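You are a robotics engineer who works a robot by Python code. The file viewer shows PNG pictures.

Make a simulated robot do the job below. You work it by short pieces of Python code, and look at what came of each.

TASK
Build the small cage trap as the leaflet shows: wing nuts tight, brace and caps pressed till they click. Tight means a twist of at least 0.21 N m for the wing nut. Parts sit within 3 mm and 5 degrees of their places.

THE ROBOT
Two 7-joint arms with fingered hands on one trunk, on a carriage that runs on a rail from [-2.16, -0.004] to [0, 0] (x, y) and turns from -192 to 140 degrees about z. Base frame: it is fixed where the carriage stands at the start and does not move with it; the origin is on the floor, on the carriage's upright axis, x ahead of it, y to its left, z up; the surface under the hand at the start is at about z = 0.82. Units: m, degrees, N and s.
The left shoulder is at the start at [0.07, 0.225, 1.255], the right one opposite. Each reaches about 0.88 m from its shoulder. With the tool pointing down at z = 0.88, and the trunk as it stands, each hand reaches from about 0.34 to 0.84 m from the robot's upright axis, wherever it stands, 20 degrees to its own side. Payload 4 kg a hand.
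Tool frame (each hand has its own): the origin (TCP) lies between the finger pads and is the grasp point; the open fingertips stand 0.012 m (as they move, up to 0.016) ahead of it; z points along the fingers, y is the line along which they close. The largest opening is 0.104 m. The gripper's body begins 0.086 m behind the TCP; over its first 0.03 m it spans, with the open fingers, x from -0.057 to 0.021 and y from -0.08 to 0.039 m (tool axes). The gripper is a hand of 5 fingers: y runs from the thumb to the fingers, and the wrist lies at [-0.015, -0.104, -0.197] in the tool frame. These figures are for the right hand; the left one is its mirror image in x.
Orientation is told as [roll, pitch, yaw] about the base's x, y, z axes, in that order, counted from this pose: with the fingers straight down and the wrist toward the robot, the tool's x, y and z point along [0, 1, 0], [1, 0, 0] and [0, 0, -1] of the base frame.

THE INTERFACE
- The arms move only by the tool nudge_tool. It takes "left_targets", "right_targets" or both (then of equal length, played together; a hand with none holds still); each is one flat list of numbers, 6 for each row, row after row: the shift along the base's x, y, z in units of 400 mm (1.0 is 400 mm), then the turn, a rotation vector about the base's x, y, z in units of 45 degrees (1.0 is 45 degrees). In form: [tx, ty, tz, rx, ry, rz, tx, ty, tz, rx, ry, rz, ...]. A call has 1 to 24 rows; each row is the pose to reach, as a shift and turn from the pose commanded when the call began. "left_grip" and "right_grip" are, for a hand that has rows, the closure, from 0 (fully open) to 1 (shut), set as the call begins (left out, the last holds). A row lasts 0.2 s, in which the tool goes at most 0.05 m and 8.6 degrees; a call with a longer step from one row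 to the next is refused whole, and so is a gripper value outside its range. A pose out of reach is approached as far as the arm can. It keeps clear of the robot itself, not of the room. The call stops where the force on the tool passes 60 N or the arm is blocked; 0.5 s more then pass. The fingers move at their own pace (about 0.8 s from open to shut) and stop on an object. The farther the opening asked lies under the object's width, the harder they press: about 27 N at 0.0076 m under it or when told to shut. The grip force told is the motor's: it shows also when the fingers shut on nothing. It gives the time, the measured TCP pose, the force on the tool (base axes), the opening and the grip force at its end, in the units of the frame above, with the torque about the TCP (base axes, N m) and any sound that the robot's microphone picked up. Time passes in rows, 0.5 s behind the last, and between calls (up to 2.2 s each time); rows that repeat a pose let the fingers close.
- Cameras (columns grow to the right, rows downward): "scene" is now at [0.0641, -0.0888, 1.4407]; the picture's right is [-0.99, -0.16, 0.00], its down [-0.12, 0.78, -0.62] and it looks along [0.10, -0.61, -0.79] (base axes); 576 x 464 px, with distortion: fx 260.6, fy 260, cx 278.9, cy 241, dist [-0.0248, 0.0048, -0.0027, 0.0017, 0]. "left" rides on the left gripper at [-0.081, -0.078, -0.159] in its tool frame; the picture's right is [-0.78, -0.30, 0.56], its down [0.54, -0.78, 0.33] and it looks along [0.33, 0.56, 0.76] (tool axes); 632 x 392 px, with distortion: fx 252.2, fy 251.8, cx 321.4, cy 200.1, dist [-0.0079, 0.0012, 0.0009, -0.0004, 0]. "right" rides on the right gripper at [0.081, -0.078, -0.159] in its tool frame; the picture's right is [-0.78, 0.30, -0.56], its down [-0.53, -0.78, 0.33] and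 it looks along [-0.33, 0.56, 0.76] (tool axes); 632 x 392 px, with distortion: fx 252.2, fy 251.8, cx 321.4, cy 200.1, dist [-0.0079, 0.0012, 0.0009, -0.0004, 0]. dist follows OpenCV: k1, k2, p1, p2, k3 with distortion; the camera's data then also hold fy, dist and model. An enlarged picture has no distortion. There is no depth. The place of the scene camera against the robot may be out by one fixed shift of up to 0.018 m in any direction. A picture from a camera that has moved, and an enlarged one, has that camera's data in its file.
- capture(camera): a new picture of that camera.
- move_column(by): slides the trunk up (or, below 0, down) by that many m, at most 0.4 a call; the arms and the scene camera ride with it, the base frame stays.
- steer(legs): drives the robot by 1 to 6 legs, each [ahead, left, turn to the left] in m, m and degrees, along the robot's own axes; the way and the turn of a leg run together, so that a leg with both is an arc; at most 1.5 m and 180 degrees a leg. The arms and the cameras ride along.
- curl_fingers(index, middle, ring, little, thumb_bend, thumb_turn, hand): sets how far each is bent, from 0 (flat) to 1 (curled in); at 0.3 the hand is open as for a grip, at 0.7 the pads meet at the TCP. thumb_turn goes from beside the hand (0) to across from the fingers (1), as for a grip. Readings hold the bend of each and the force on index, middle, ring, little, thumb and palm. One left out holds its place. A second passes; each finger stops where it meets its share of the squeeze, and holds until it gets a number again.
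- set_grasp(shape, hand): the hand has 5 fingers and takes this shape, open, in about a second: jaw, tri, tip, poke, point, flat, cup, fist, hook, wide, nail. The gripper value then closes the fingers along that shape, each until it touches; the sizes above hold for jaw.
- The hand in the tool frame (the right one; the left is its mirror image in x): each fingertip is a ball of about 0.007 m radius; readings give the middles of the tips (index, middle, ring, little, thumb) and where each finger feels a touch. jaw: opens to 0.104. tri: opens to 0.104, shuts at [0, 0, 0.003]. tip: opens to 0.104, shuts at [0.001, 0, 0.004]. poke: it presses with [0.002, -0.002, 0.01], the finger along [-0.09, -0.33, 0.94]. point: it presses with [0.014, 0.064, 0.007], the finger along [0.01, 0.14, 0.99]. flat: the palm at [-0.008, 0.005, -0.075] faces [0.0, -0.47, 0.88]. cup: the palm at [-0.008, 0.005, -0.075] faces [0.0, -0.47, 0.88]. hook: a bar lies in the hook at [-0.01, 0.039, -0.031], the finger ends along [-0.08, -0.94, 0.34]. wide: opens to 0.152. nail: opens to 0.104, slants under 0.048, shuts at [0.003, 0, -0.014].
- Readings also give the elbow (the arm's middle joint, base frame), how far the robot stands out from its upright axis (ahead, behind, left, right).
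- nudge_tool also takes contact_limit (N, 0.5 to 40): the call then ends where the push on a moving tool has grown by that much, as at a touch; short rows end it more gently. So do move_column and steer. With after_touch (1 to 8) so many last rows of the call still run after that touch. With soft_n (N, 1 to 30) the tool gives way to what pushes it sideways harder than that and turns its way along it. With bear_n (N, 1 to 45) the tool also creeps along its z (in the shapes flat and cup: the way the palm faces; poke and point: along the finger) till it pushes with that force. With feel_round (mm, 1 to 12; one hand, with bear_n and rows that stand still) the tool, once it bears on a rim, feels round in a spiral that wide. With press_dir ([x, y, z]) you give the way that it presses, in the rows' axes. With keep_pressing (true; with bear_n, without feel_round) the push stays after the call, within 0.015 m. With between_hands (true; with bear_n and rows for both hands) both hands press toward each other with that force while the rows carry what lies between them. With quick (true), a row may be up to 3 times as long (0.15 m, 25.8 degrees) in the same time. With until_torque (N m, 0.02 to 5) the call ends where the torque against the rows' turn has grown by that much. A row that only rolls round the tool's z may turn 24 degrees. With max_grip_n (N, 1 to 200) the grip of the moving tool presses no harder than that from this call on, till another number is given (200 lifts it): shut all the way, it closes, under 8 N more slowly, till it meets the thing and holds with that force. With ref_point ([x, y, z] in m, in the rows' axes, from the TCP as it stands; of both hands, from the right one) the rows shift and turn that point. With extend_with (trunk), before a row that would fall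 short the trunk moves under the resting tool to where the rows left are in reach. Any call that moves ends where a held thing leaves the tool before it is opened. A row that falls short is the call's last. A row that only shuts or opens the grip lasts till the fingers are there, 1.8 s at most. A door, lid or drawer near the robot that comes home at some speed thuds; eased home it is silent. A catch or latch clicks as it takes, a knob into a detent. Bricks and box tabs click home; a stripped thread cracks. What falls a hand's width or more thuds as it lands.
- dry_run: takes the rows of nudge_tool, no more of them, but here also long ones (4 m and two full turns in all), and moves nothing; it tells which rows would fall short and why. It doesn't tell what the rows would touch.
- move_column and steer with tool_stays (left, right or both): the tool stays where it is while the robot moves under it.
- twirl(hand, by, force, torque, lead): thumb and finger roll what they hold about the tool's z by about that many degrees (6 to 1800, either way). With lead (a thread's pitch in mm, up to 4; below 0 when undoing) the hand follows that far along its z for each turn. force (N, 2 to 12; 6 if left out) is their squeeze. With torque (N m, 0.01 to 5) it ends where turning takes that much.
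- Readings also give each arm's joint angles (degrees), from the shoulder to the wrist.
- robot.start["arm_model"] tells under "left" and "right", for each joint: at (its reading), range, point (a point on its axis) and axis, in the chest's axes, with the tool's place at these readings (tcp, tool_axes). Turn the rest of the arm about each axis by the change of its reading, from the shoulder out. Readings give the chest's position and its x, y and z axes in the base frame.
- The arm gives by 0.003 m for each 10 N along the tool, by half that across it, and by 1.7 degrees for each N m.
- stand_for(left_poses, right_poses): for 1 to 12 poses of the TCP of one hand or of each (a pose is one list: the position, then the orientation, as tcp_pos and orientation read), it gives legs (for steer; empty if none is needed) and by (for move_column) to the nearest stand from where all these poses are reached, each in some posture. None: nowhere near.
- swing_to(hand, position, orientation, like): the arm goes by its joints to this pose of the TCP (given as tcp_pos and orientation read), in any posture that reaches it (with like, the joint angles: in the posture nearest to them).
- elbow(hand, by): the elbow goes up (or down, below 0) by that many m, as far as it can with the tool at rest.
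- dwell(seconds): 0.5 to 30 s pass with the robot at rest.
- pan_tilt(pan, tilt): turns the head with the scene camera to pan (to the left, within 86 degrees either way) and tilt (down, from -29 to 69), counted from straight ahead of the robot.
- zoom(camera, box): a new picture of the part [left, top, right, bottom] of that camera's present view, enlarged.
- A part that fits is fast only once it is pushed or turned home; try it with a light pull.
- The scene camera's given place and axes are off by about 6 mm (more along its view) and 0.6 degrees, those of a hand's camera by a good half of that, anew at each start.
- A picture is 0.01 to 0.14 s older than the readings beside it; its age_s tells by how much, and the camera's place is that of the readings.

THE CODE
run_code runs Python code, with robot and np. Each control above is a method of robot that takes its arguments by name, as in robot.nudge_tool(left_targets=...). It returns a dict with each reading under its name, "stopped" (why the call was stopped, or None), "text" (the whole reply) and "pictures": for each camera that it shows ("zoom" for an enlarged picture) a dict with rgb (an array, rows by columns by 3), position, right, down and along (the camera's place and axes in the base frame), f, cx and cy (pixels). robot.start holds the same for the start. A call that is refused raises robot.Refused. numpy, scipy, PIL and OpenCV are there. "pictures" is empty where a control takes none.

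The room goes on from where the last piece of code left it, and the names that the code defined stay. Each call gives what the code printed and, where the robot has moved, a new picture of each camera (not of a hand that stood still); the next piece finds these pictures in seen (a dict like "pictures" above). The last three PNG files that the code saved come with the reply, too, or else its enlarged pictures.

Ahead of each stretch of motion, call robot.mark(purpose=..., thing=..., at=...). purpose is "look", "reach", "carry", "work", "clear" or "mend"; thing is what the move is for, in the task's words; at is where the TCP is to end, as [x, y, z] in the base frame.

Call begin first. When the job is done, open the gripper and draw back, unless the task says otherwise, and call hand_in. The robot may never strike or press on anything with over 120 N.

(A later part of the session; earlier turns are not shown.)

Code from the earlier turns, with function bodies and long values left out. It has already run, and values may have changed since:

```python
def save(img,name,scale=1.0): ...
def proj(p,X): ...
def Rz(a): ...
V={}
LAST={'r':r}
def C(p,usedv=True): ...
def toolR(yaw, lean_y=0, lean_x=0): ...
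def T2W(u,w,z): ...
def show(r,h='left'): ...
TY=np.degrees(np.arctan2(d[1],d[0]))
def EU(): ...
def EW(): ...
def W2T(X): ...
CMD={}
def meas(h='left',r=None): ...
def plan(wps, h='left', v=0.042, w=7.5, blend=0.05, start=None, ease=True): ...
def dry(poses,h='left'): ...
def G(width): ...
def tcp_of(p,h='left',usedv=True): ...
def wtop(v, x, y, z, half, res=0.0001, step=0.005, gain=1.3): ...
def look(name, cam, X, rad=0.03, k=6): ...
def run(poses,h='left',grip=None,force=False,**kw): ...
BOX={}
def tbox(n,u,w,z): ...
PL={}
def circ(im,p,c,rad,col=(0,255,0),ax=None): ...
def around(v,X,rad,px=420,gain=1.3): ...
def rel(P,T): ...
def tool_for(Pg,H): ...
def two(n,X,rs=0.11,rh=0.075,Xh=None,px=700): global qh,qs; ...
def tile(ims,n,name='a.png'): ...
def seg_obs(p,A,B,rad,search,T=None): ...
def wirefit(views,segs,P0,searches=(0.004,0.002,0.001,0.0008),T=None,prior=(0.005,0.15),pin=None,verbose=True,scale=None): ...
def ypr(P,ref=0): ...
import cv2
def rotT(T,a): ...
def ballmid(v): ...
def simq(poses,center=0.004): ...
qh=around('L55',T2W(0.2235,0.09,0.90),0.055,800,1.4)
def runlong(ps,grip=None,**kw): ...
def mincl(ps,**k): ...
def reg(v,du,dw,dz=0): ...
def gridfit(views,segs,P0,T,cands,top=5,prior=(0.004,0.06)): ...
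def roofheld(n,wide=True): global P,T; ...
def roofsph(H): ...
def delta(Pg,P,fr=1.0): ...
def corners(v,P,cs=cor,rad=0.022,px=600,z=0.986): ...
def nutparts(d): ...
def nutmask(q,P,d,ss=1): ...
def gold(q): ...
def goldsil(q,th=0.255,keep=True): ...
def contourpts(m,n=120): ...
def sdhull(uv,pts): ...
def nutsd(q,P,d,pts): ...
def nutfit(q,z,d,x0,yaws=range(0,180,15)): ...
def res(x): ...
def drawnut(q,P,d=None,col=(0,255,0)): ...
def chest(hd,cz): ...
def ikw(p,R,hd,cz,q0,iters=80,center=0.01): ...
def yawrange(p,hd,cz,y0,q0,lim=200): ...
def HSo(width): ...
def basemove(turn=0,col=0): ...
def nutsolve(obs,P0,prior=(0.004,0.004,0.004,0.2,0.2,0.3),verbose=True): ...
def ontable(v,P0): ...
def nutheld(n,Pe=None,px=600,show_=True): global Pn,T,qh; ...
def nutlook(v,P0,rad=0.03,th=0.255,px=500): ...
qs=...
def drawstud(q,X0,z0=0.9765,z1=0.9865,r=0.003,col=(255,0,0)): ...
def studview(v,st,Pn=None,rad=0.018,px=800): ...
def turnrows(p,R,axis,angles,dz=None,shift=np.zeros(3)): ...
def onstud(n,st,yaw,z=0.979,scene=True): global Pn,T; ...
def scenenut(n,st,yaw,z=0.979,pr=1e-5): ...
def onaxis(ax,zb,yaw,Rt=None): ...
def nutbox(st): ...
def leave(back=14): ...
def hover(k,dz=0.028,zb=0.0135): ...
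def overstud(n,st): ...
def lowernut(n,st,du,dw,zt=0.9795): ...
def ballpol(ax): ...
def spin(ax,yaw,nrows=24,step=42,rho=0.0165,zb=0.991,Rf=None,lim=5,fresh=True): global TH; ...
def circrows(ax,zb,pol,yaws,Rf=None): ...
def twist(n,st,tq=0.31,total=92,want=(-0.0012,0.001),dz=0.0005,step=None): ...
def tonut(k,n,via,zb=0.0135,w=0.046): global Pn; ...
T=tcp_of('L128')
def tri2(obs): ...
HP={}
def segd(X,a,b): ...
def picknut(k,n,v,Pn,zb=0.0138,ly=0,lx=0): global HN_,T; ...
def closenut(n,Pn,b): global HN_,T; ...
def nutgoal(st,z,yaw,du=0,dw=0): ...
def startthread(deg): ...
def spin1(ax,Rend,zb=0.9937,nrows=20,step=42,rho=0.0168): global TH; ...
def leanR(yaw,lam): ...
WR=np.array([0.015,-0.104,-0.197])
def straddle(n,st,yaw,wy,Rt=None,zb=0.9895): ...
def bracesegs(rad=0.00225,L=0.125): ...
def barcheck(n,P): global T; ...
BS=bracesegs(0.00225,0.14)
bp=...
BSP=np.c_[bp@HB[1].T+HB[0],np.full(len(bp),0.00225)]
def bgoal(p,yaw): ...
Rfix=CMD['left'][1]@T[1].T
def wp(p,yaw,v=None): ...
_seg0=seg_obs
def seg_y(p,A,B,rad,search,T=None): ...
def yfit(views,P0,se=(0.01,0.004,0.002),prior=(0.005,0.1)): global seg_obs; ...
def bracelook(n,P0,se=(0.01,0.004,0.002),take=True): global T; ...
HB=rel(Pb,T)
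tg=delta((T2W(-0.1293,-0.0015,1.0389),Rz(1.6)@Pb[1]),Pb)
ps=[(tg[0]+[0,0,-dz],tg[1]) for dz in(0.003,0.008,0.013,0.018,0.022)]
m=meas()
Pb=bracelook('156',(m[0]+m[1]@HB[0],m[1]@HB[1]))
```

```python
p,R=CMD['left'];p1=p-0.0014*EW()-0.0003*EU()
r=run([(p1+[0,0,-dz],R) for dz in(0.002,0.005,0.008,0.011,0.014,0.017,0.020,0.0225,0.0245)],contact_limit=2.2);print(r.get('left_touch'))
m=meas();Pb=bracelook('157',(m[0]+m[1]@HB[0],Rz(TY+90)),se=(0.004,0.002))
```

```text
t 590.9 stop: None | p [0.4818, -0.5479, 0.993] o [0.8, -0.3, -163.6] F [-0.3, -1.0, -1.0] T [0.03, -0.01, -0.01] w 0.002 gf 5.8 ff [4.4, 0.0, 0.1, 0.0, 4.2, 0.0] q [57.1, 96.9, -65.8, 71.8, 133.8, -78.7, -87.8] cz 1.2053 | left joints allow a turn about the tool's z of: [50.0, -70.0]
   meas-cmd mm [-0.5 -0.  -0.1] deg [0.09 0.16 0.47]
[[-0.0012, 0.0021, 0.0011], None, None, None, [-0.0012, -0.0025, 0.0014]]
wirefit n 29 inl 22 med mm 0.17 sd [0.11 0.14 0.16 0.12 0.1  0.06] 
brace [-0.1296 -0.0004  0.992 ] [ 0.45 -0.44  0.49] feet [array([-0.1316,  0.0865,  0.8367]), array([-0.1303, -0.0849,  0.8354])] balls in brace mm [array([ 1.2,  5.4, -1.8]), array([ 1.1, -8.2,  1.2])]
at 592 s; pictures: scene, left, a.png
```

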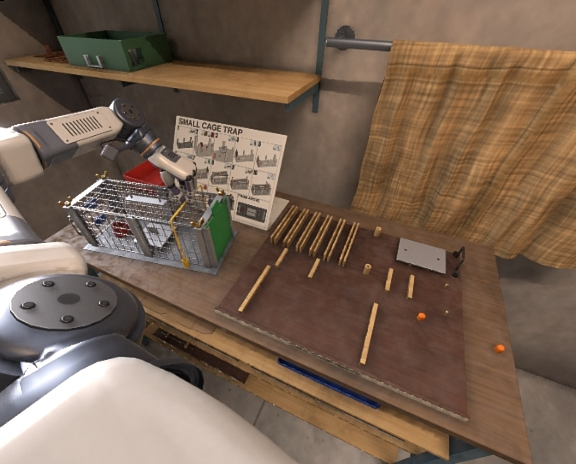

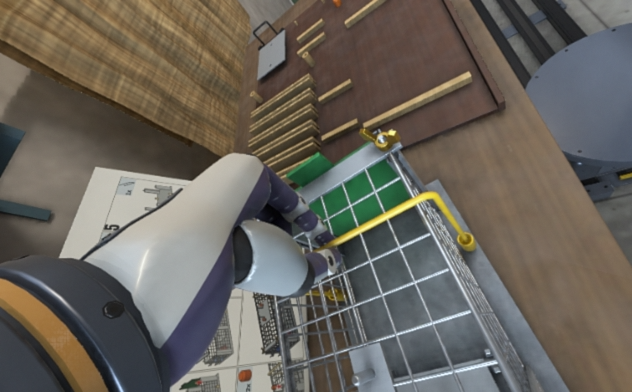

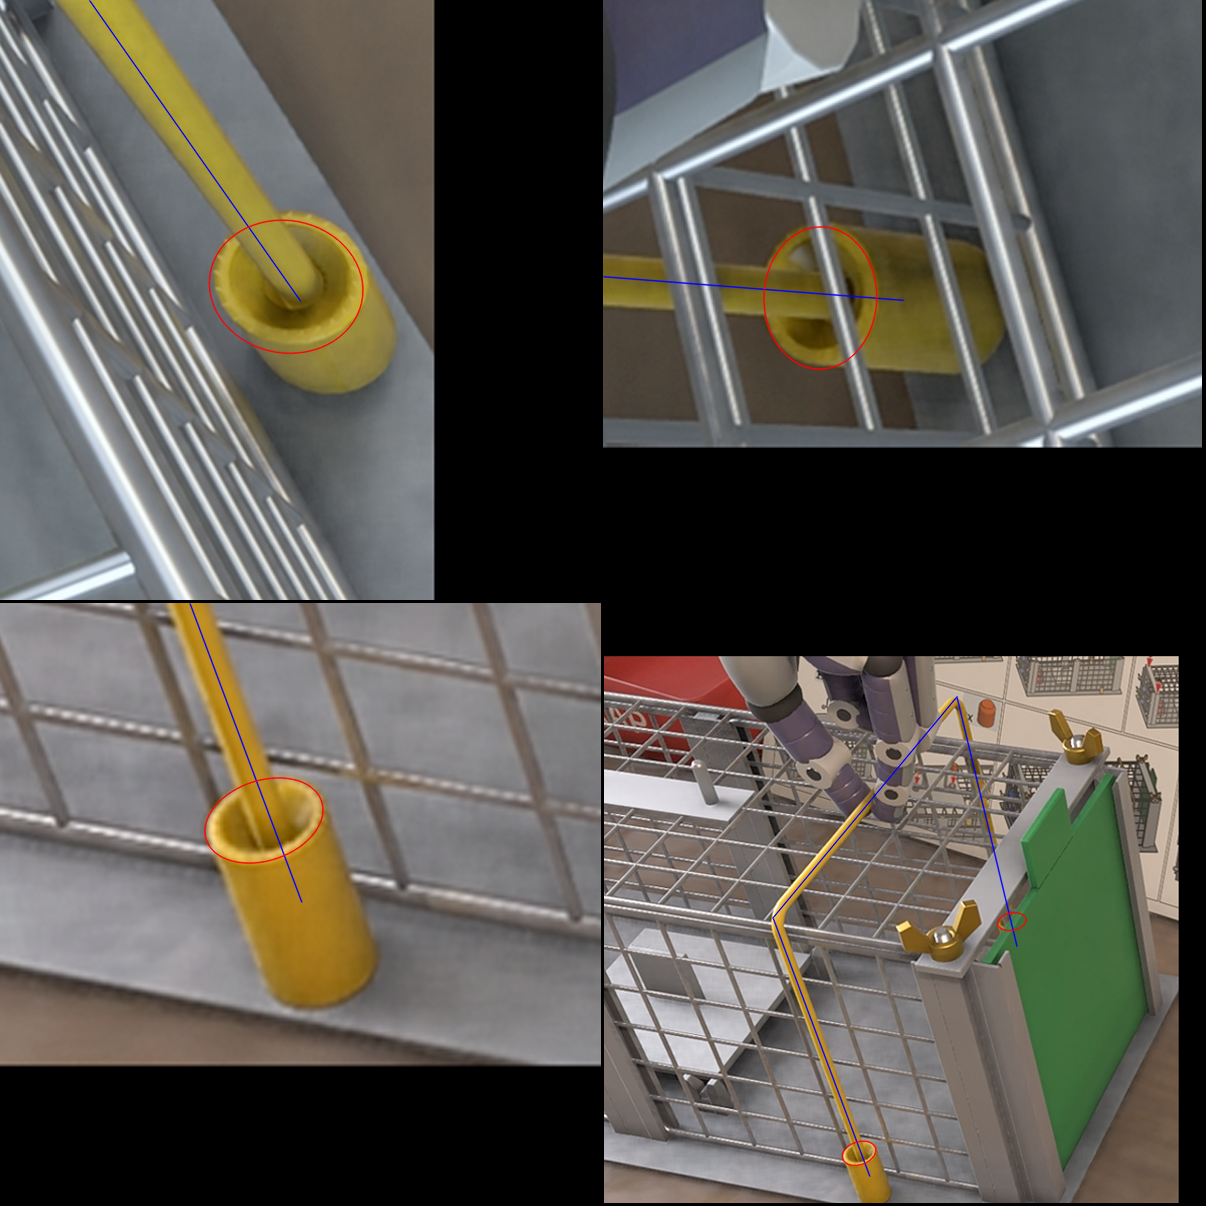

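```python
p,R=CMD['left'];Rp=toolR(TY-180)
robot.mark(purpose='reach',thing='brace',at=list(map(float,p+[0,0,0.014])))
ps=[(p,R),(p+[0,0,0.002],R)]+plan([(p+[0,0,0.016],Rp,0.008)],start=(p+[0,0,0.002],R))
r=run(ps,grip=G(0.016))
Pb=bracelook('158',(T2W(-0.13,0,0.985),Rz(TY+90)),se=(0.007,0.003,0.002))
```

```text
t 593.9 stop: None | p [0.4825, -0.5478, 1.0095] o [0.0, -0.4, -167.7] F [0.1, -1.1, -0.3] T [-0.03, 0.02, -0.04] w 0.0178 gf 0.1 ff [0.1, 0.0, 0.0, 0.1, 0.0, 0.0] q [58.4, 95.0, -62.6, 69.1, 131.3, -85.4, -88.7] cz 1.2053 | left joints allow a turn about the tool's z of: [40.0, -80.0]
   meas-cmd mm [0.2 0.1 0.4] deg [-0.08  0.39  0.42]
wirefit n 32 inl 25 med mm 0.09 sd [0.13 0.12 0.15 0.11 0.11 0.06] 
brace [-0.1281 -0.0015  0.9804] [-0.07  0.12  0.36] feet [array([-0.129 ,  0.0838,  0.8242]), array([-0.1292, -0.0875,  0.8246])] balls in brace mm [array([ 0.5, 15.5, 25.8]), array([  0.6, -16.2,  26.8])]
at 594 s; pictures: scene, left, a.png
```

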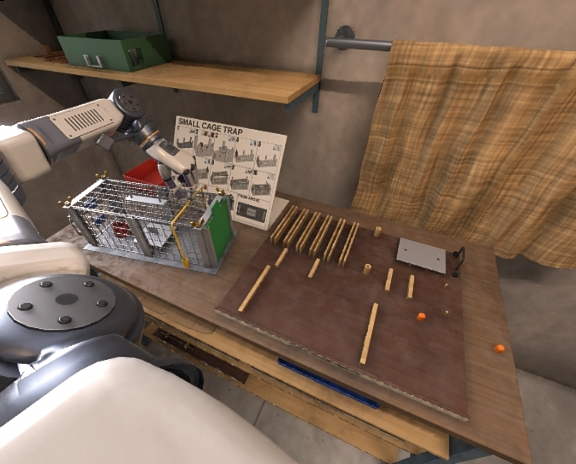

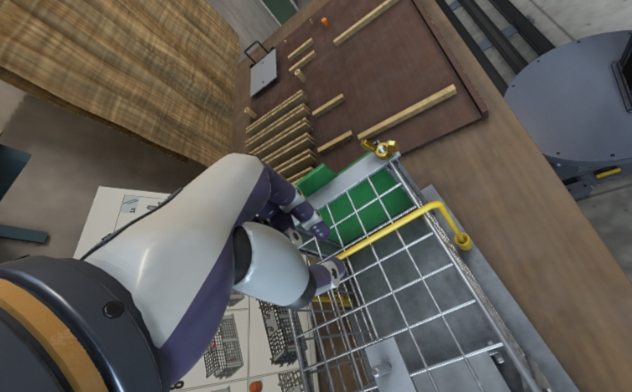

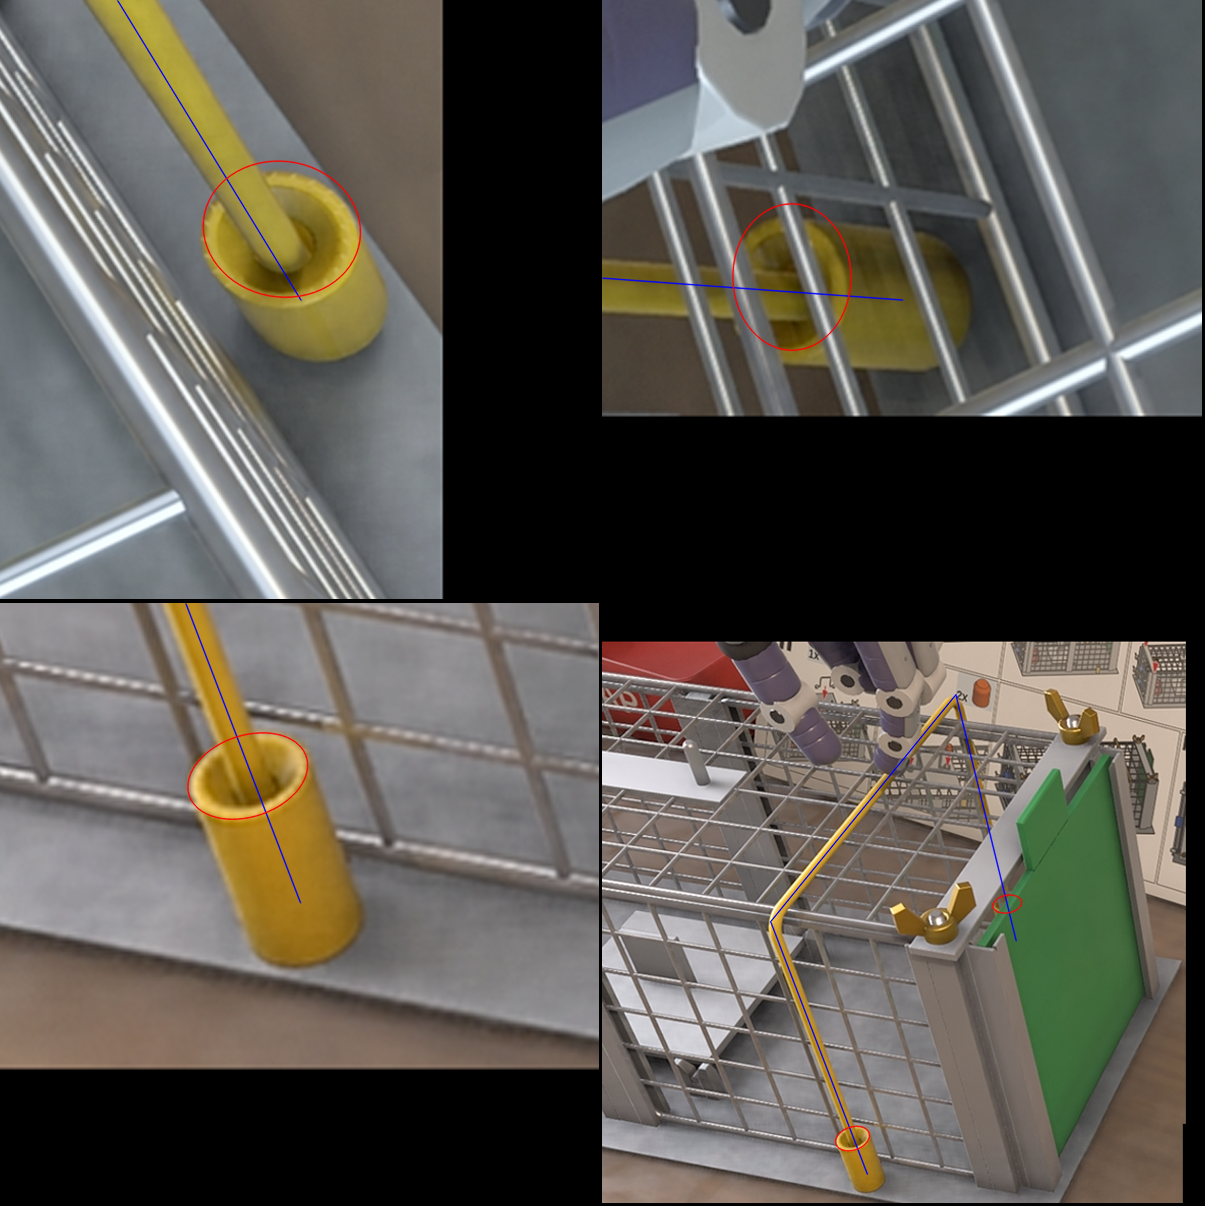

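```python
p,R=CMD['left'];b=Pb[1].T@(ballmid('L158')-Pb[0]);print(b)
p1=p-Pb[1][:,1]*b[1]+EW()*0.008
robot.mark(purpose='work',thing='brace',at=list(map(float,p1+[0,0,-0.024])))
ps=[(p1+[0,0,-dz],R) for dz in [0.002,0.006,0.011,0.015]+list(np.arange(0.018,0.037,0.002))]
r=run(ps,grip=1.0,max_grip_n=12,contact_limit=24);print(r['text'][:300],r.get('left_touch'),r['left_fingertips'][::4])
two('159',T2W(-0.13,0.008,0.982),0.04,0.035);tile([qs['rgb'],qh['rgb']],2,'b.png')
Pb=bracelook('159b',(T2W(-0.129,0,0.979),Rz(TY+90)),se=(0.004,0.002))
```

```text
[ 0.0005 -0.0004  0.0263]
t 597.5 stop: stopped in row 14 (left hand): the force on the tool changed by as much as was asked; the commanded pose now lies on the row's line, as far along as the tool got | p [0.4779, -0.5404, 0.9911] o [0.0, -0.6, -167.7] F [-0.7, 0.1, 6.5] T [-0.01, 0.03, 0.0] w 0.0 gf 5.1 ff [8.2, 0.0, 0.0, 0.0, 0.0, 0.0] q [56.5, 96.3, -65.4, 71.3, 134.1, -81.5, -90.8] cz 1.2073 | left joints allow a turn about the tool's z of: [50.0, -70.0] / heard: snap / stopped in row 14 (left hand): the force on the tool changed by as much as was asked; the commanded pose now lies on the row's line, as far along as the tool got
time_s: 597.5
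left_tcp_pos: [0.4779, -0.5404, 0.9911]
left_orientation: [0.0, -0.6, -167.7]
left_contact_force: [-0.7, 0.1, 6.5]
left_torque: [-0.01, 0.03, 0.0]
left_gripper_width: 0.0
left_gripper_force: 5.1
left_shape: tip
left_bend: [0.71, 0.97, 0.99, 0.99, 0.7, 1.0]
left_finger forces: [8.2, 0.0 [[-0.0019, -0.0007, 0.0064], None, None, None, None] [[-0.002, 0.0014, 0.0028], [0.001, -0.0065, 0.0028]]
wirefit n 31 inl 29 med mm 0.05 sd [0.1  0.12 0.14 0.11 0.11 0.05] 
brace [-0.1303  0.0001  0.9798] [ 0.01 -0.03 -0.03] feet [array([-0.1302,  0.0859,  0.8238]), array([-0.1302, -0.0855,  0.8237])] balls in brace mm [array([9.9, 2.6, 8.1]), array([ 7. , -5.3,  8. ])]
at 598 s; pictures: scene, left, b.png, a.png
```

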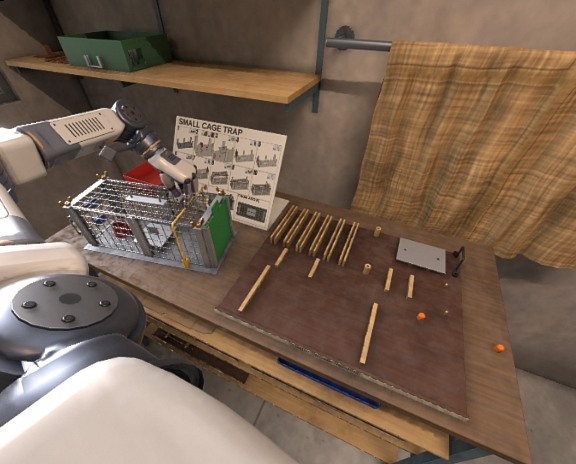

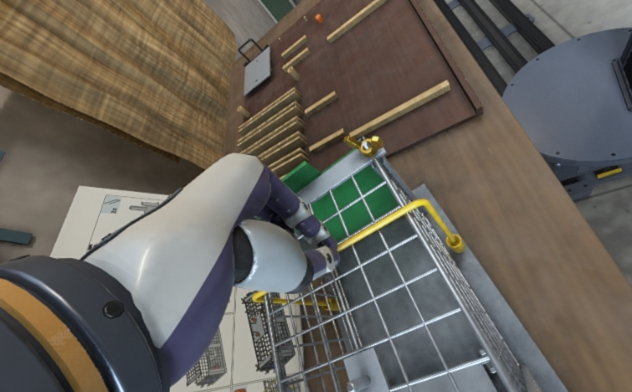

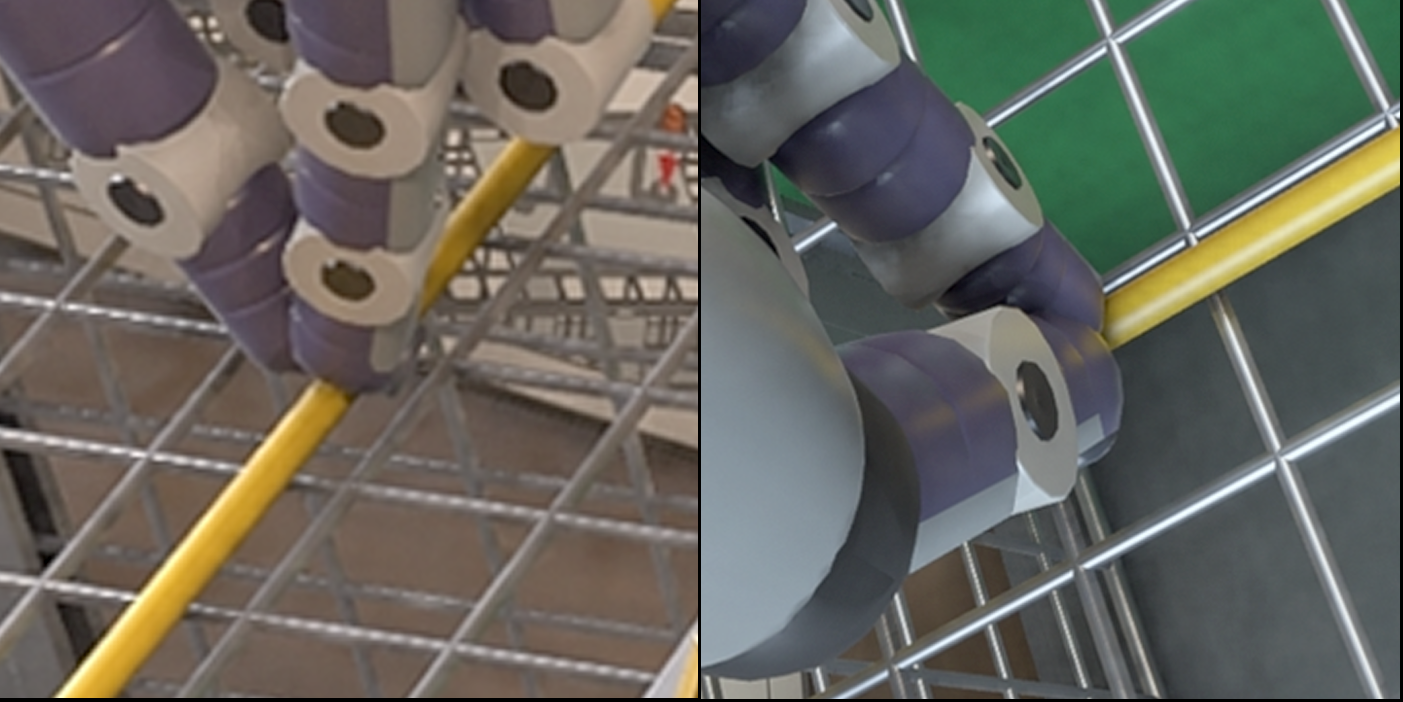

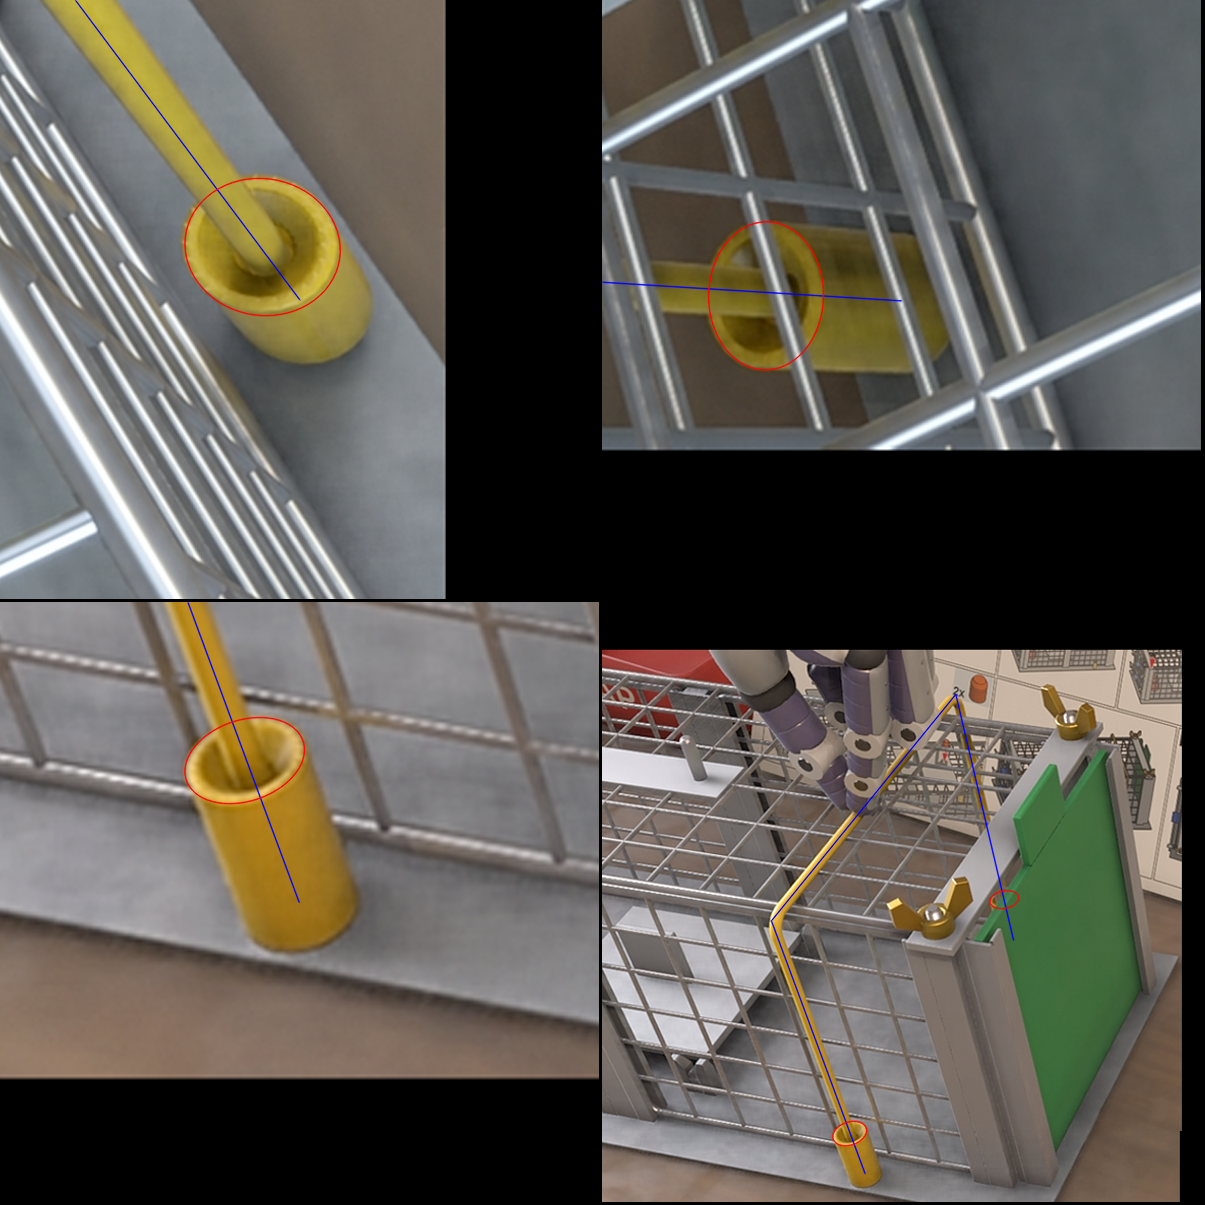

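```python
tbox('bracep',(-0.133,-0.127),(-0.088,0.088),(0.85,0.982))
print(sorted(set(V[v]['rd']['robot x, y, heading'][2] for v in V if 'rd' in V[v] and 'robot x, y, heading' in V[v]['rd'])))
goals={'plate':(np.array([-0.1445,-0.777,0.838]),toolR(-90)),'handle':(np.array([-0.239,-0.791,0.882]),toolR(-182)),'handleL':(np.array([-0.239,-0.791,0.882]),toolR(-182,12)),'cap2':(np.array([-0.325,-0.558,0.833]),toolR(-135)),'put':(T2W(0,0,1.0),toolR(-78)),'putH':(T2W(0,0,1.07),toolR(-78)),'cap+':(T2W(0.045,0,1.0),toolR(-60))}
for hd in(-120,-130,-140,-148):
    print(hd)
    for k,(p,R) in goals.items():
        q0=[70,5,-70,50,60,-55,0] if p[0]<0 else [60,100,-65,80,90,-50,10]
        q,ep,er=ikw(p,R,hd,1.207,q0,200);shp=Rz(hd)@np.array([0.07,0.225,0])+[0,0,1.207];print('  ',k,round(ep*1000),np.round(q),round(float(np.linalg.norm(p+R@WR-shp)),3))
c=robot.capture(camera='right')['pictures']['right'];c=dict(c,cam='right',name='_',rd=LAST['r']);q=C(c);im=c['rgb'].copy()
for a in np.arange(180,135,-5):
    for z,col in((1.02,(255,0,0)),(0,(0,255,0))):
        uv=proj(q,np.array([0.80*np.cos(np.radians(a)),0.80*np.sin(np.radians(a)),z]))[0];cv2.circle(im,(int(uv[0]),int(uv[1])),3,col,-1)
save(cv2.resize(im,None,fx=2,fy=2),'a.png');print(LAST['r']['stands out'])
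```

```text
[-112.4, -107.0, -106.9, -97.3, -83.8, -40.1, -0.1]
-120
   plate 0 [ 63.  25. -67.  56.  30. -67.  65.] 0.603
   handle 46 [ 78.   6. -55.   4.  92. -65. -76.] 0.713
   handleL 15 [ 74.  10. -58.  16.  88. -56. -74.] 0.676
   cap2 0 [ 59.  16. -74.  77.  33. -63.  49.] 0.544
   put 0 [ 82. 133. -92.  88.  99. -45.  -6.] 0.503
   putH 0 [ 87. 133. -80.  87.  95. -61.  -4.] 0.507
   cap+ 0 [ 72. 133. -93.  85.  94. -39.  16.] 0.513
-130
   plate 0 [ 57.  42. -63.  69.  32. -70.  70.] 0.567
   handle 15 [ 73.  22. -51.  16.  90. -67. -71.] 0.678
   handleL 0 [ 67.  29. -52.  36.  83. -58. -63.] 0.64
   cap2 0 [ 56.  30. -71.  88.  32. -66.  54.] 0.505
   put 0 [ 82. 145. -95.  83. 107. -45. -15.] 0.521
   putH 0 [104. 142. -74.  82.  83. -76. -12.] 0.524
   cap+ 0 [ 78. 144. -97.  80.  99. -41.   6.] 0.531
-140
   plate 0 [ 50.  58. -60.  79.  35. -69.  76.] 0.535
   handle 0 [ 65.  40. -46.  31.  91. -69. -65.] 0.647
   handleL 0 [ 59.  49. -52.  53.  87. -55. -56.] 0.609
   cap2 0 [ 52.  44. -67.  97.  31. -67.  60.] 0.468
   put 11 [  59.  145. -116.   70.  162.  -36.  -49.] 0.547
   putH 20 [  54.  145. -110.   63.  162.  -47.  -46.] 0.55
   cap+ 9 [  55.  145. -121.   72.  162.  -25.  -37.] 0.558
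-148
   plate 0 [ 43.  72. -59.  85.  39. -65.  83.] 0.513
   handle 0 [ 55.  55. -44.  44.  96. -66. -60.] 0.627
   handleL 0 [ 50.  63. -50.  61.  94. -51. -53.] 0.589
   cap2 0 [ 47.  56. -65. 104.  32. -65.  66.] 0.439
   put 29 [  69.  145. -123.   50.  162.  -50.  -53.] 0.573
   putH 0 [ 125.  139.  -33.   66.   39. -104.  -40.] 0.576
   cap+ 19 [  64.  145. -128.   53.  162.  -37.  -35.] 0.583
[0.819, 0.228, 0.778, 2.313]
at 598 s; pictures: a.png
```

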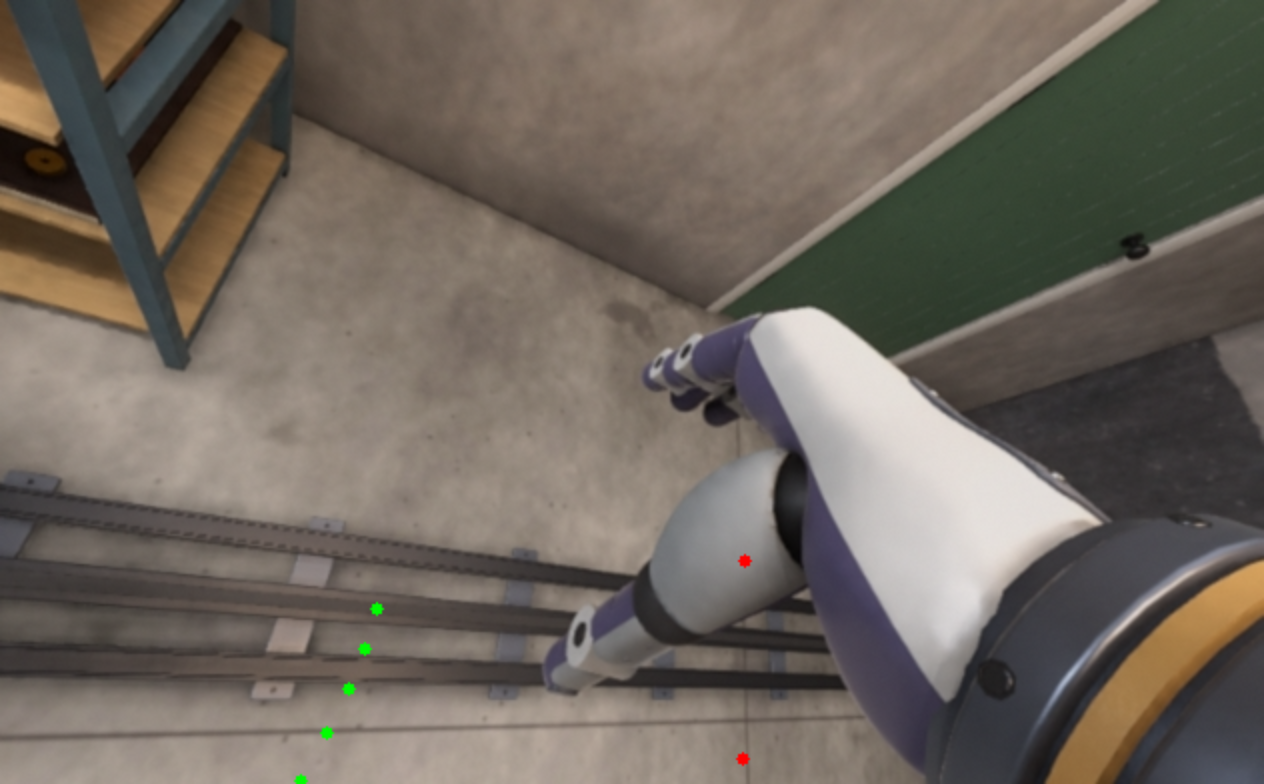

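```python
look('S159p','scene',[[-0.08,-0.72,0.84],[-0.26,-0.85,0.88],[-0.08,-0.83,0.84],[-0.26,-0.72,0.83]],0.02,6)
ims=[wtop(v,-0.1445,-0.777,0.844,(0.08,0.065),res=0.0002,step=0.01) for v in('S159p','R1','L15m','L154')]
tile(ims,2,'a.png')
q=around('S159p',np.array([-0.145,-0.7275,0.84]),0.075,1200);save(q['rgb'][400:800],'b.png')
```

```text
at 598 s; pictures: a.png, b.png
```

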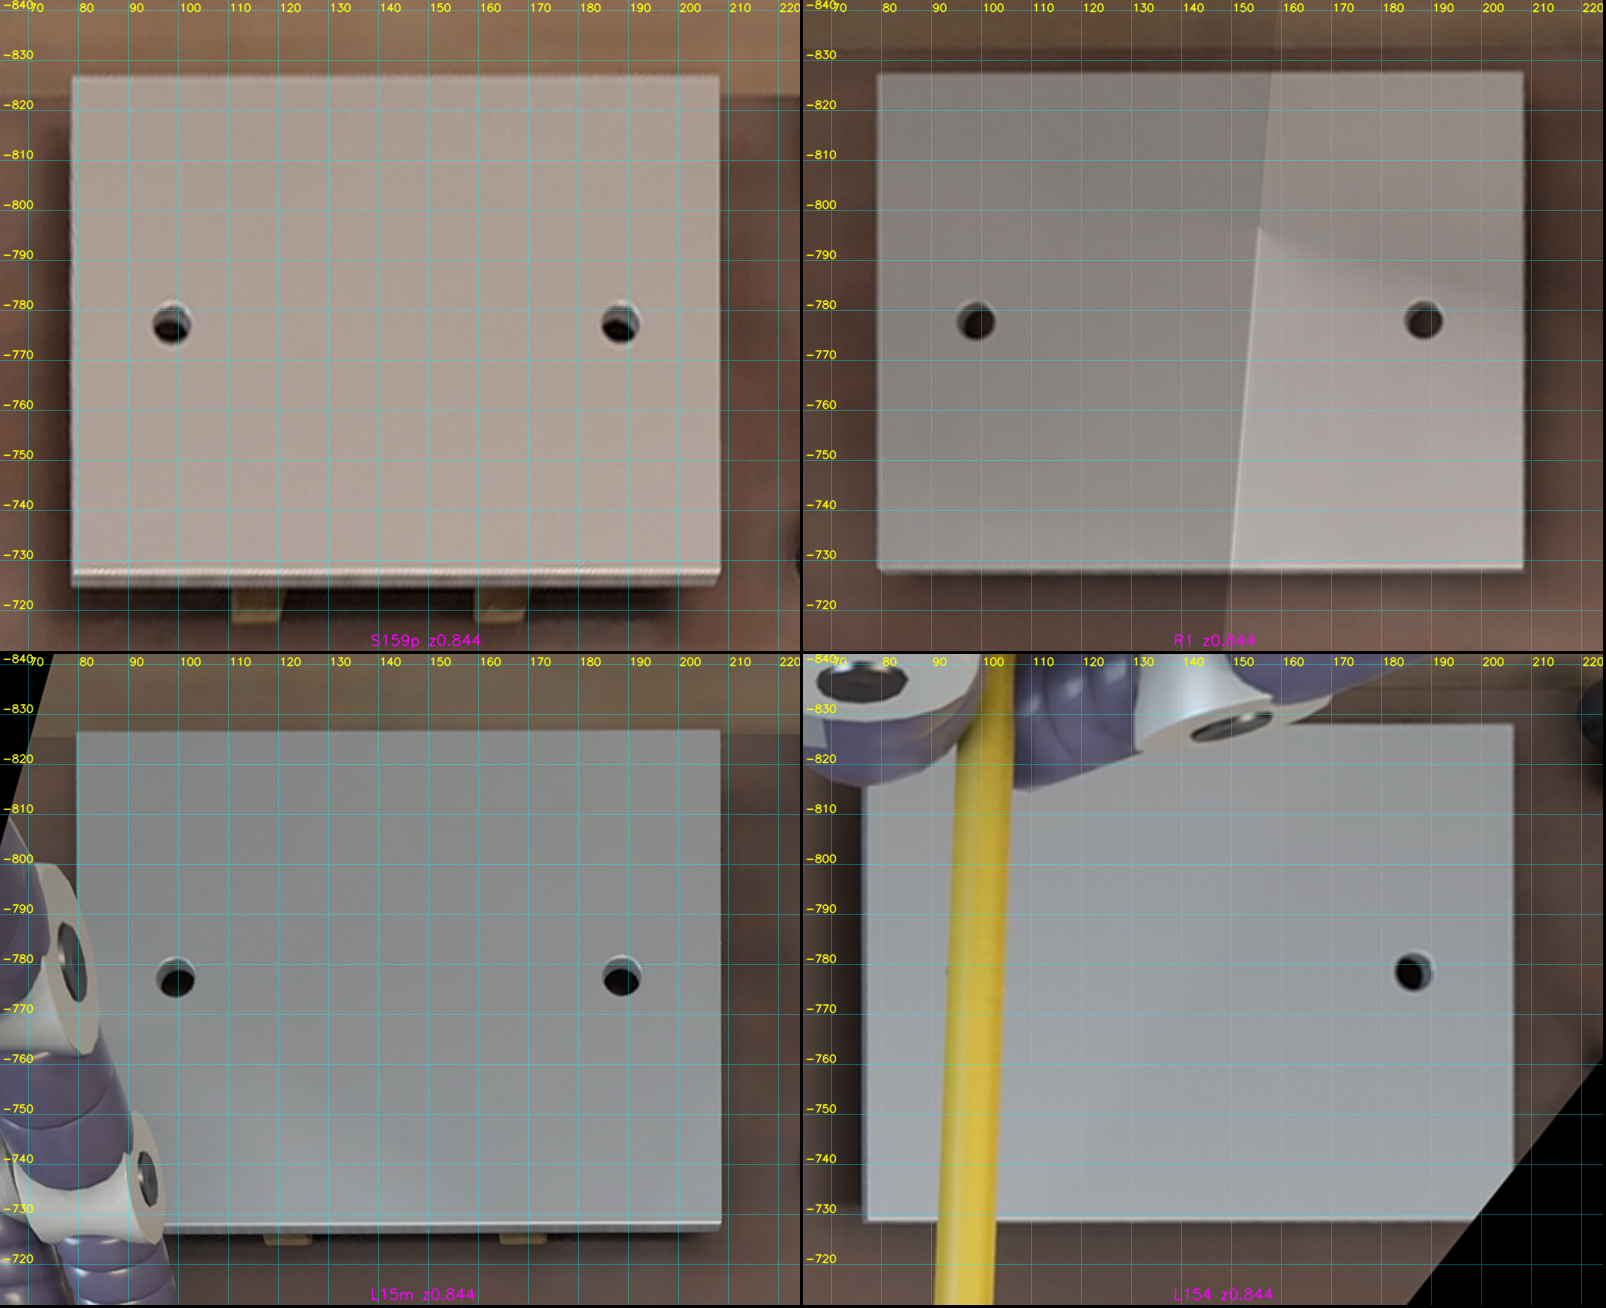

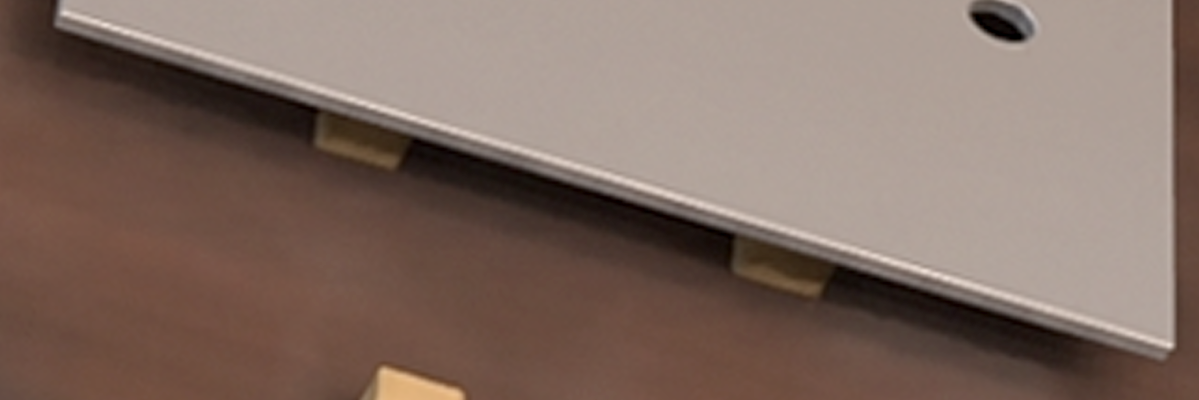

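```python
print(BOX['wall'],BOX['table'])
GP=(np.array([-0.1438,-0.7775,0.8425]),Rz(0))
hv=(np.array([-0.1438-0.004,-0.7775,0.895]),toolR(-90))
pre=rotT(hv,19)
CMD['left']=meas();p,R=CMD['left']
ps=plan([(p+[-0.003,0,0.05],None,0.025),(np.array([0.30,-0.60,1.04]),toolR(-125)),(pre[0]+[0.01,0.02,0.05],toolR(-78)),(pre[0],pre[1],0.02)],blend=0.05,v=0.045,w=8.2)
print(len(ps),dry(ps)[:200],simq(ps)[-1])
if mincl(ps[1:],hs=HSo(0.02),top=6)>8 and dry(ps).startswith('every'):
    robot.mark(purpose='reach',thing='guard plate',at=list(map(float,hv[0])))
    runlong(ps,grip=G(0.09),max_grip_n=14)
    basemove(-19)
    r=robot.set_grasp(shape='wide',hand='left');show(r,'left');print(r['left_fingertips'],r['left_bend'])
    two('160',GP[0]+[0,0,0.02],0.11,0.11);tile([qs['rgb'],qh['rgb']],2,'a.png')
```

```text
(array([ 0.25, -1.03,  1.  ]), array([1.25, 0.07, 1.  ]), array([[1., 0., 0.],
       [0., 1., 0.],
       [0., 0., 1.]])) (array([ 0.2865, -0.6375,  0.8   ]), array([0.6435, 0.2925, 0.02  ]), array([[1., 0., 0.],
       [0., 1., 0.],
       [0., 0., 1.]]))
17 every row is in reach
left fingertips at the last pose, as now bent (base frame): [[0.113, -0.784, 0.888], [0.122, -0.776, 0.944], [0.137, -0.769, 0.952], [0.147, -0.765, 0.957], [0.114, -0.777, 0.888 [ 64.  37. -64.  68.  34. -75.  66.   0.]
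clear mm: [(32.2, 'tabp', 'ttip', 3), (33.3, 'bracep', 'ttip', 0), (36.7, 'roofp', 'ttip', 0), (56.6, 'nutFN', 'itip', 0), (56.7, 'tray', 'itip', 15), (57.2, 'doorp', 'ttip', 3)] | rows 16 ik err 0.0000 q_end [ 64.  37. -63.  68.  34. -75.  66.]
t 601.6 stop: None | p [0.1164, -0.7822, 0.8919] o [0.1, 0.3, -71.2] F [-0.3, -0.5, 0.1] T [0.02, 0.02, 0.0] w 0.0922 gf 0.1 ff [0.0, 0.1, 0.1, 0.0, 0.1, 0.1] q [62.9, 36.8, -62.0, 68.5, 33.2, -75.0, 65.7] cz 1.2073 | left joints allow a turn about the tool's z of: [100.0, -60.0]
   meas-cmd mm [ 3.   1.1 -3.1] deg [ 0.32  0.   -0.2 ]
t 603.1 stop: None | p [-0.1428, -0.7781, 0.8906] o [0.0, 0.4, -90.1] F [-0.7, -1.1, 0.7] T [-0.02, -0.02, 0.04] w 0.0922 gf 0.0 ff [0.0, 0.0, 0.0, 0.0, 0.0, 0.1] q [62.9, 36.8, -62.0, 68.4, 33.2, -75.0, 65.6] cz 1.2083 | 
[0.0002, 0.003, -125.8] [0.0009, -0.0006, 1.2083]
t 604.0 stop: None | p [-0.1434, -0.7768, 0.8912] o [0.0, 0.3, -90.2] F [-0.1, -0.2, 0.4] T [0.02, 0.0, -0.03] w 0.1508 gf 0.1 ff [0.0, 0.0, 0.0, 0.1, 0.1, 0.0] q [62.9, 36.8, -62.0, 68.4, 33.2, -74.9, 65.6] cz 1.2078 | 
[[-0.0056, 0.0811, -0.014], [0.0105, 0.0777, -0.0098], [0.0301, 0.0738, -0.0111], [0.0469, 0.0706, -0.0288], [0.0, -0.0834, -0.0149]] [0.15, 0.2, 0.21, 0.12, 0.01, 1.0]
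at 604 s; pictures: scene, right, left, a.png
```

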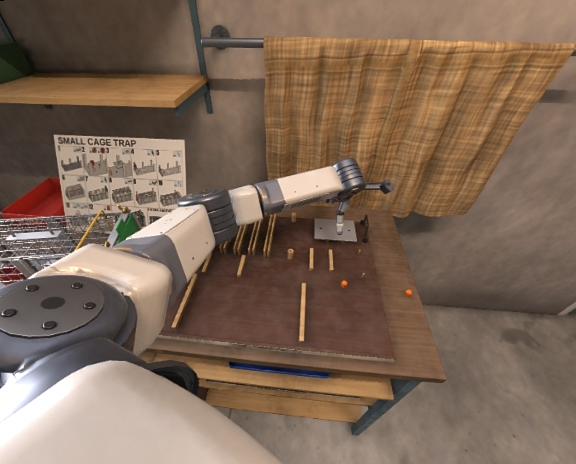

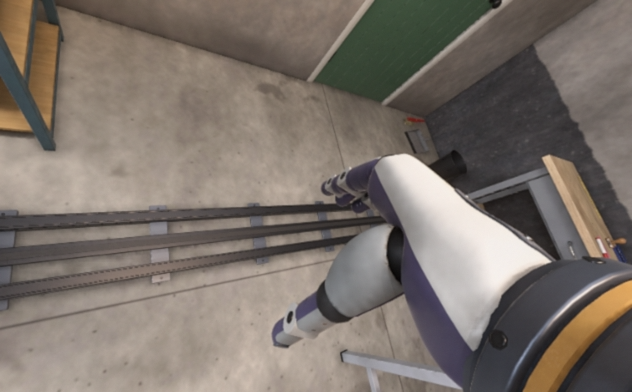

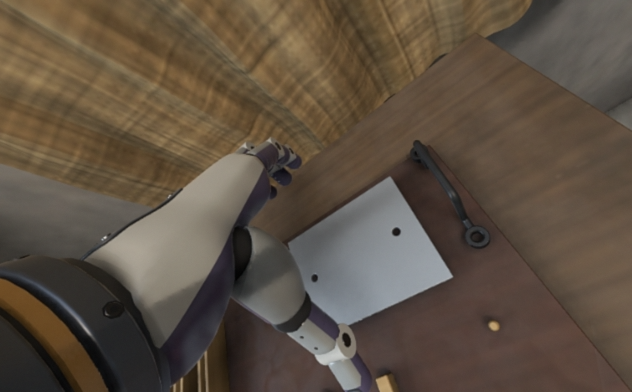

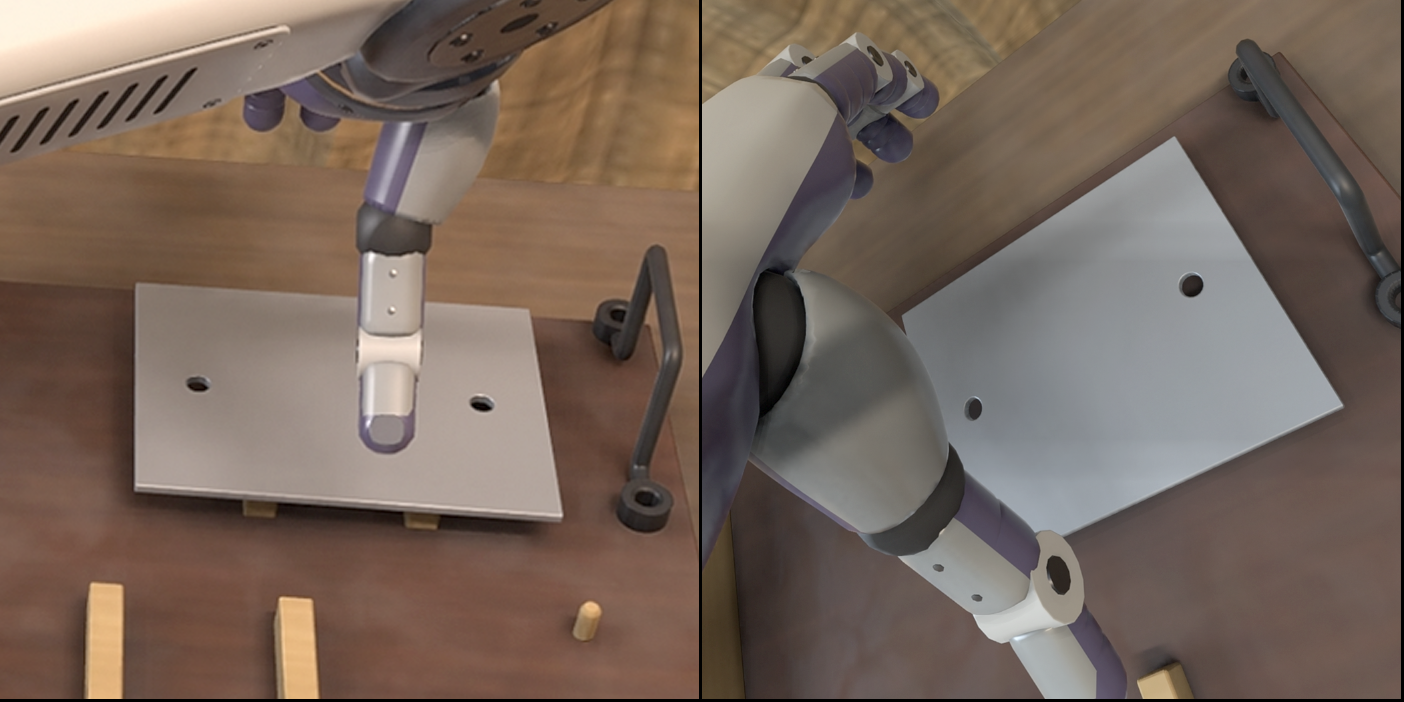

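```python
import inspect
print(meas() if callable(meas) else None)
print(CMD['left'])
```

```text
(array([-0.1434, -0.7768,  0.8912]), array([[ 1.    , -0.0035,  0.    ],
       [-0.0035, -1.    ,  0.0052],
       [ 0.    , -0.0052, -1.    ]]))
(array([-0.1428, -0.7781,  0.8906]), array([[ 1.    , -0.0017,  0.    ],
       [-0.0017, -1.    ,  0.007 ],
       [ 0.    , -0.007 , -1.    ]]))
at 604 s; pictures: none, as the robot has not moved
```

```python
r=LAST['r']
print({k:v for k,v in r.items() if k not in('pictures','text')})
print(GP); print(HP)
two('161',np.array([-0.1438,-0.7775,0.844]),rs=0.14,rh=0.11,px=800)
save(tile([qs,qh]) if False else tile([qs['rgb'] if isinstance(qs,dict) else qs, qh['rgb'] if isinstance(qh,dict) else qh]),'a.png') if False else None
```

```text
{'stopped': None, 'time_s': 604.0, 'left_tcp_pos': [-0.1434, -0.7768, 0.8912], 'left_orientation': [0.0, 0.3, -90.2], 'left_contact_force': [-0.1, -0.2, 0.4], 'left_torque': [0.02, 0.0, -0.03], 'left_gripper_width': 0.1508, 'left_gripper_force': 0.1, 'left_shape': 'wide', 'left_bend': [0.15, 0.2, 0.21, 0.12, 0.01, 1.0], 'left_finger forces': [0.0, 0.0, 0.0, 0.1, 0.1, 0.0], 'left_fingertips': [[-0.0056, 0.0811, -0.014], [0.0105, 0.0777, -0.0098], [0.0301, 0.0738, -0.0111], [0.0469, 0.0706, -0.0288], [0.0, -0.0834, -0.0149]], 'left_joint angles': [62.9, 36.8, -62.0, 68.4, 33.2, -74.9, 65.6], 'left_elbow': [0.1475, -0.5091, 1.0894], 'right_tcp_pos': [-0.7025, 0.2255, 1.0245], 'right_orientation': [0.1, 0.0, -125.9], 'right_contact_force': [0.3, -1.2, 0.2], 'right_torque': [0.0, 0.02, 0.0], 'right_gripper_width': 0.1037, 'right_gripper_force': 0.1, 'right_shape': 'jaw', 'right_bend': [0.3, 0.3, 0.3, 0.3, 0.3, 0.97], 'right_finger forces': [0.0, 0.0, 0.0, 0.0, 0.0, 0.0], 'right_fingertips': [[0.0062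, 0.0574, 0.0027], [-0.0113, 0.0592, 0.0049], [-0.0281, 0.0589, -0.0002], [-0.043, 0.0571, -0.0197], [-0.0004, -0.0592, 0.0012]], 'right_joint angles': [31.2, 131.0, -80.9, 89.8, -1.6, 40.9, 97.1], 'right_elbow': [-0.3818, 0.3199, 1.3905], 'trunk travel left (down, up)': [-0.703, 0.237], 'robot x, y, heading': [0.0001, 0.003, -125.8], 'stands out': [1.499, 0.235, 0.492, 2.001], 'chest position': [-0.0001, 0.0008, 1.2078], 'chest axes': [[-0.5856, -0.8106, 0.0], [0.8106, -0.5856, 0.0], [0.0, 0.0, 1.0]], 'head pan, tilt': [41.9, 44.0]}
(array([-0.1438, -0.7775,  0.8425]), array([[1., 0., 0.],
       [0., 1., 0.],
       [0., 0., 1.]]))
{'topN': array([-0.2382, -0.765 ,  0.8796]), 'topF': array([-0.2402, -0.818 ,  0.8772]), 'ringN': array([-0.2373, -0.7467,  0.8373])}
at 604 s; pictures: none, as the robot has not moved
```

```python
tile([qs['rgb'],qh['rgb']],2,'a.png')
print(type(PL), PL.keys() if isinstance(PL,dict) else None)
p=PL['lf']; print(type(p), p.keys() if isinstance(p,dict) else np.shape(p))
im=p['rgb'] if isinstance(p,dict) else p
print(np.shape(im))
```

```text
<class 'dict'> dict_keys(['pl', 'lf'])
<class 'dict'> dict_keys(['O', 'e1', 'e2', 'r1', 'r2', 'res', 'ref', 'patch', 'step', 'mask', 'refcam', 'im', 'h', 'ok'])
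Traceback (most recent call last):
  File "code286", line 5, in <module>
    im=p['rgb'] if isinstance(p,dict) else p
       ~^^^^^^^
KeyError: 'rgb'
at 604 s; pictures: a.png
```

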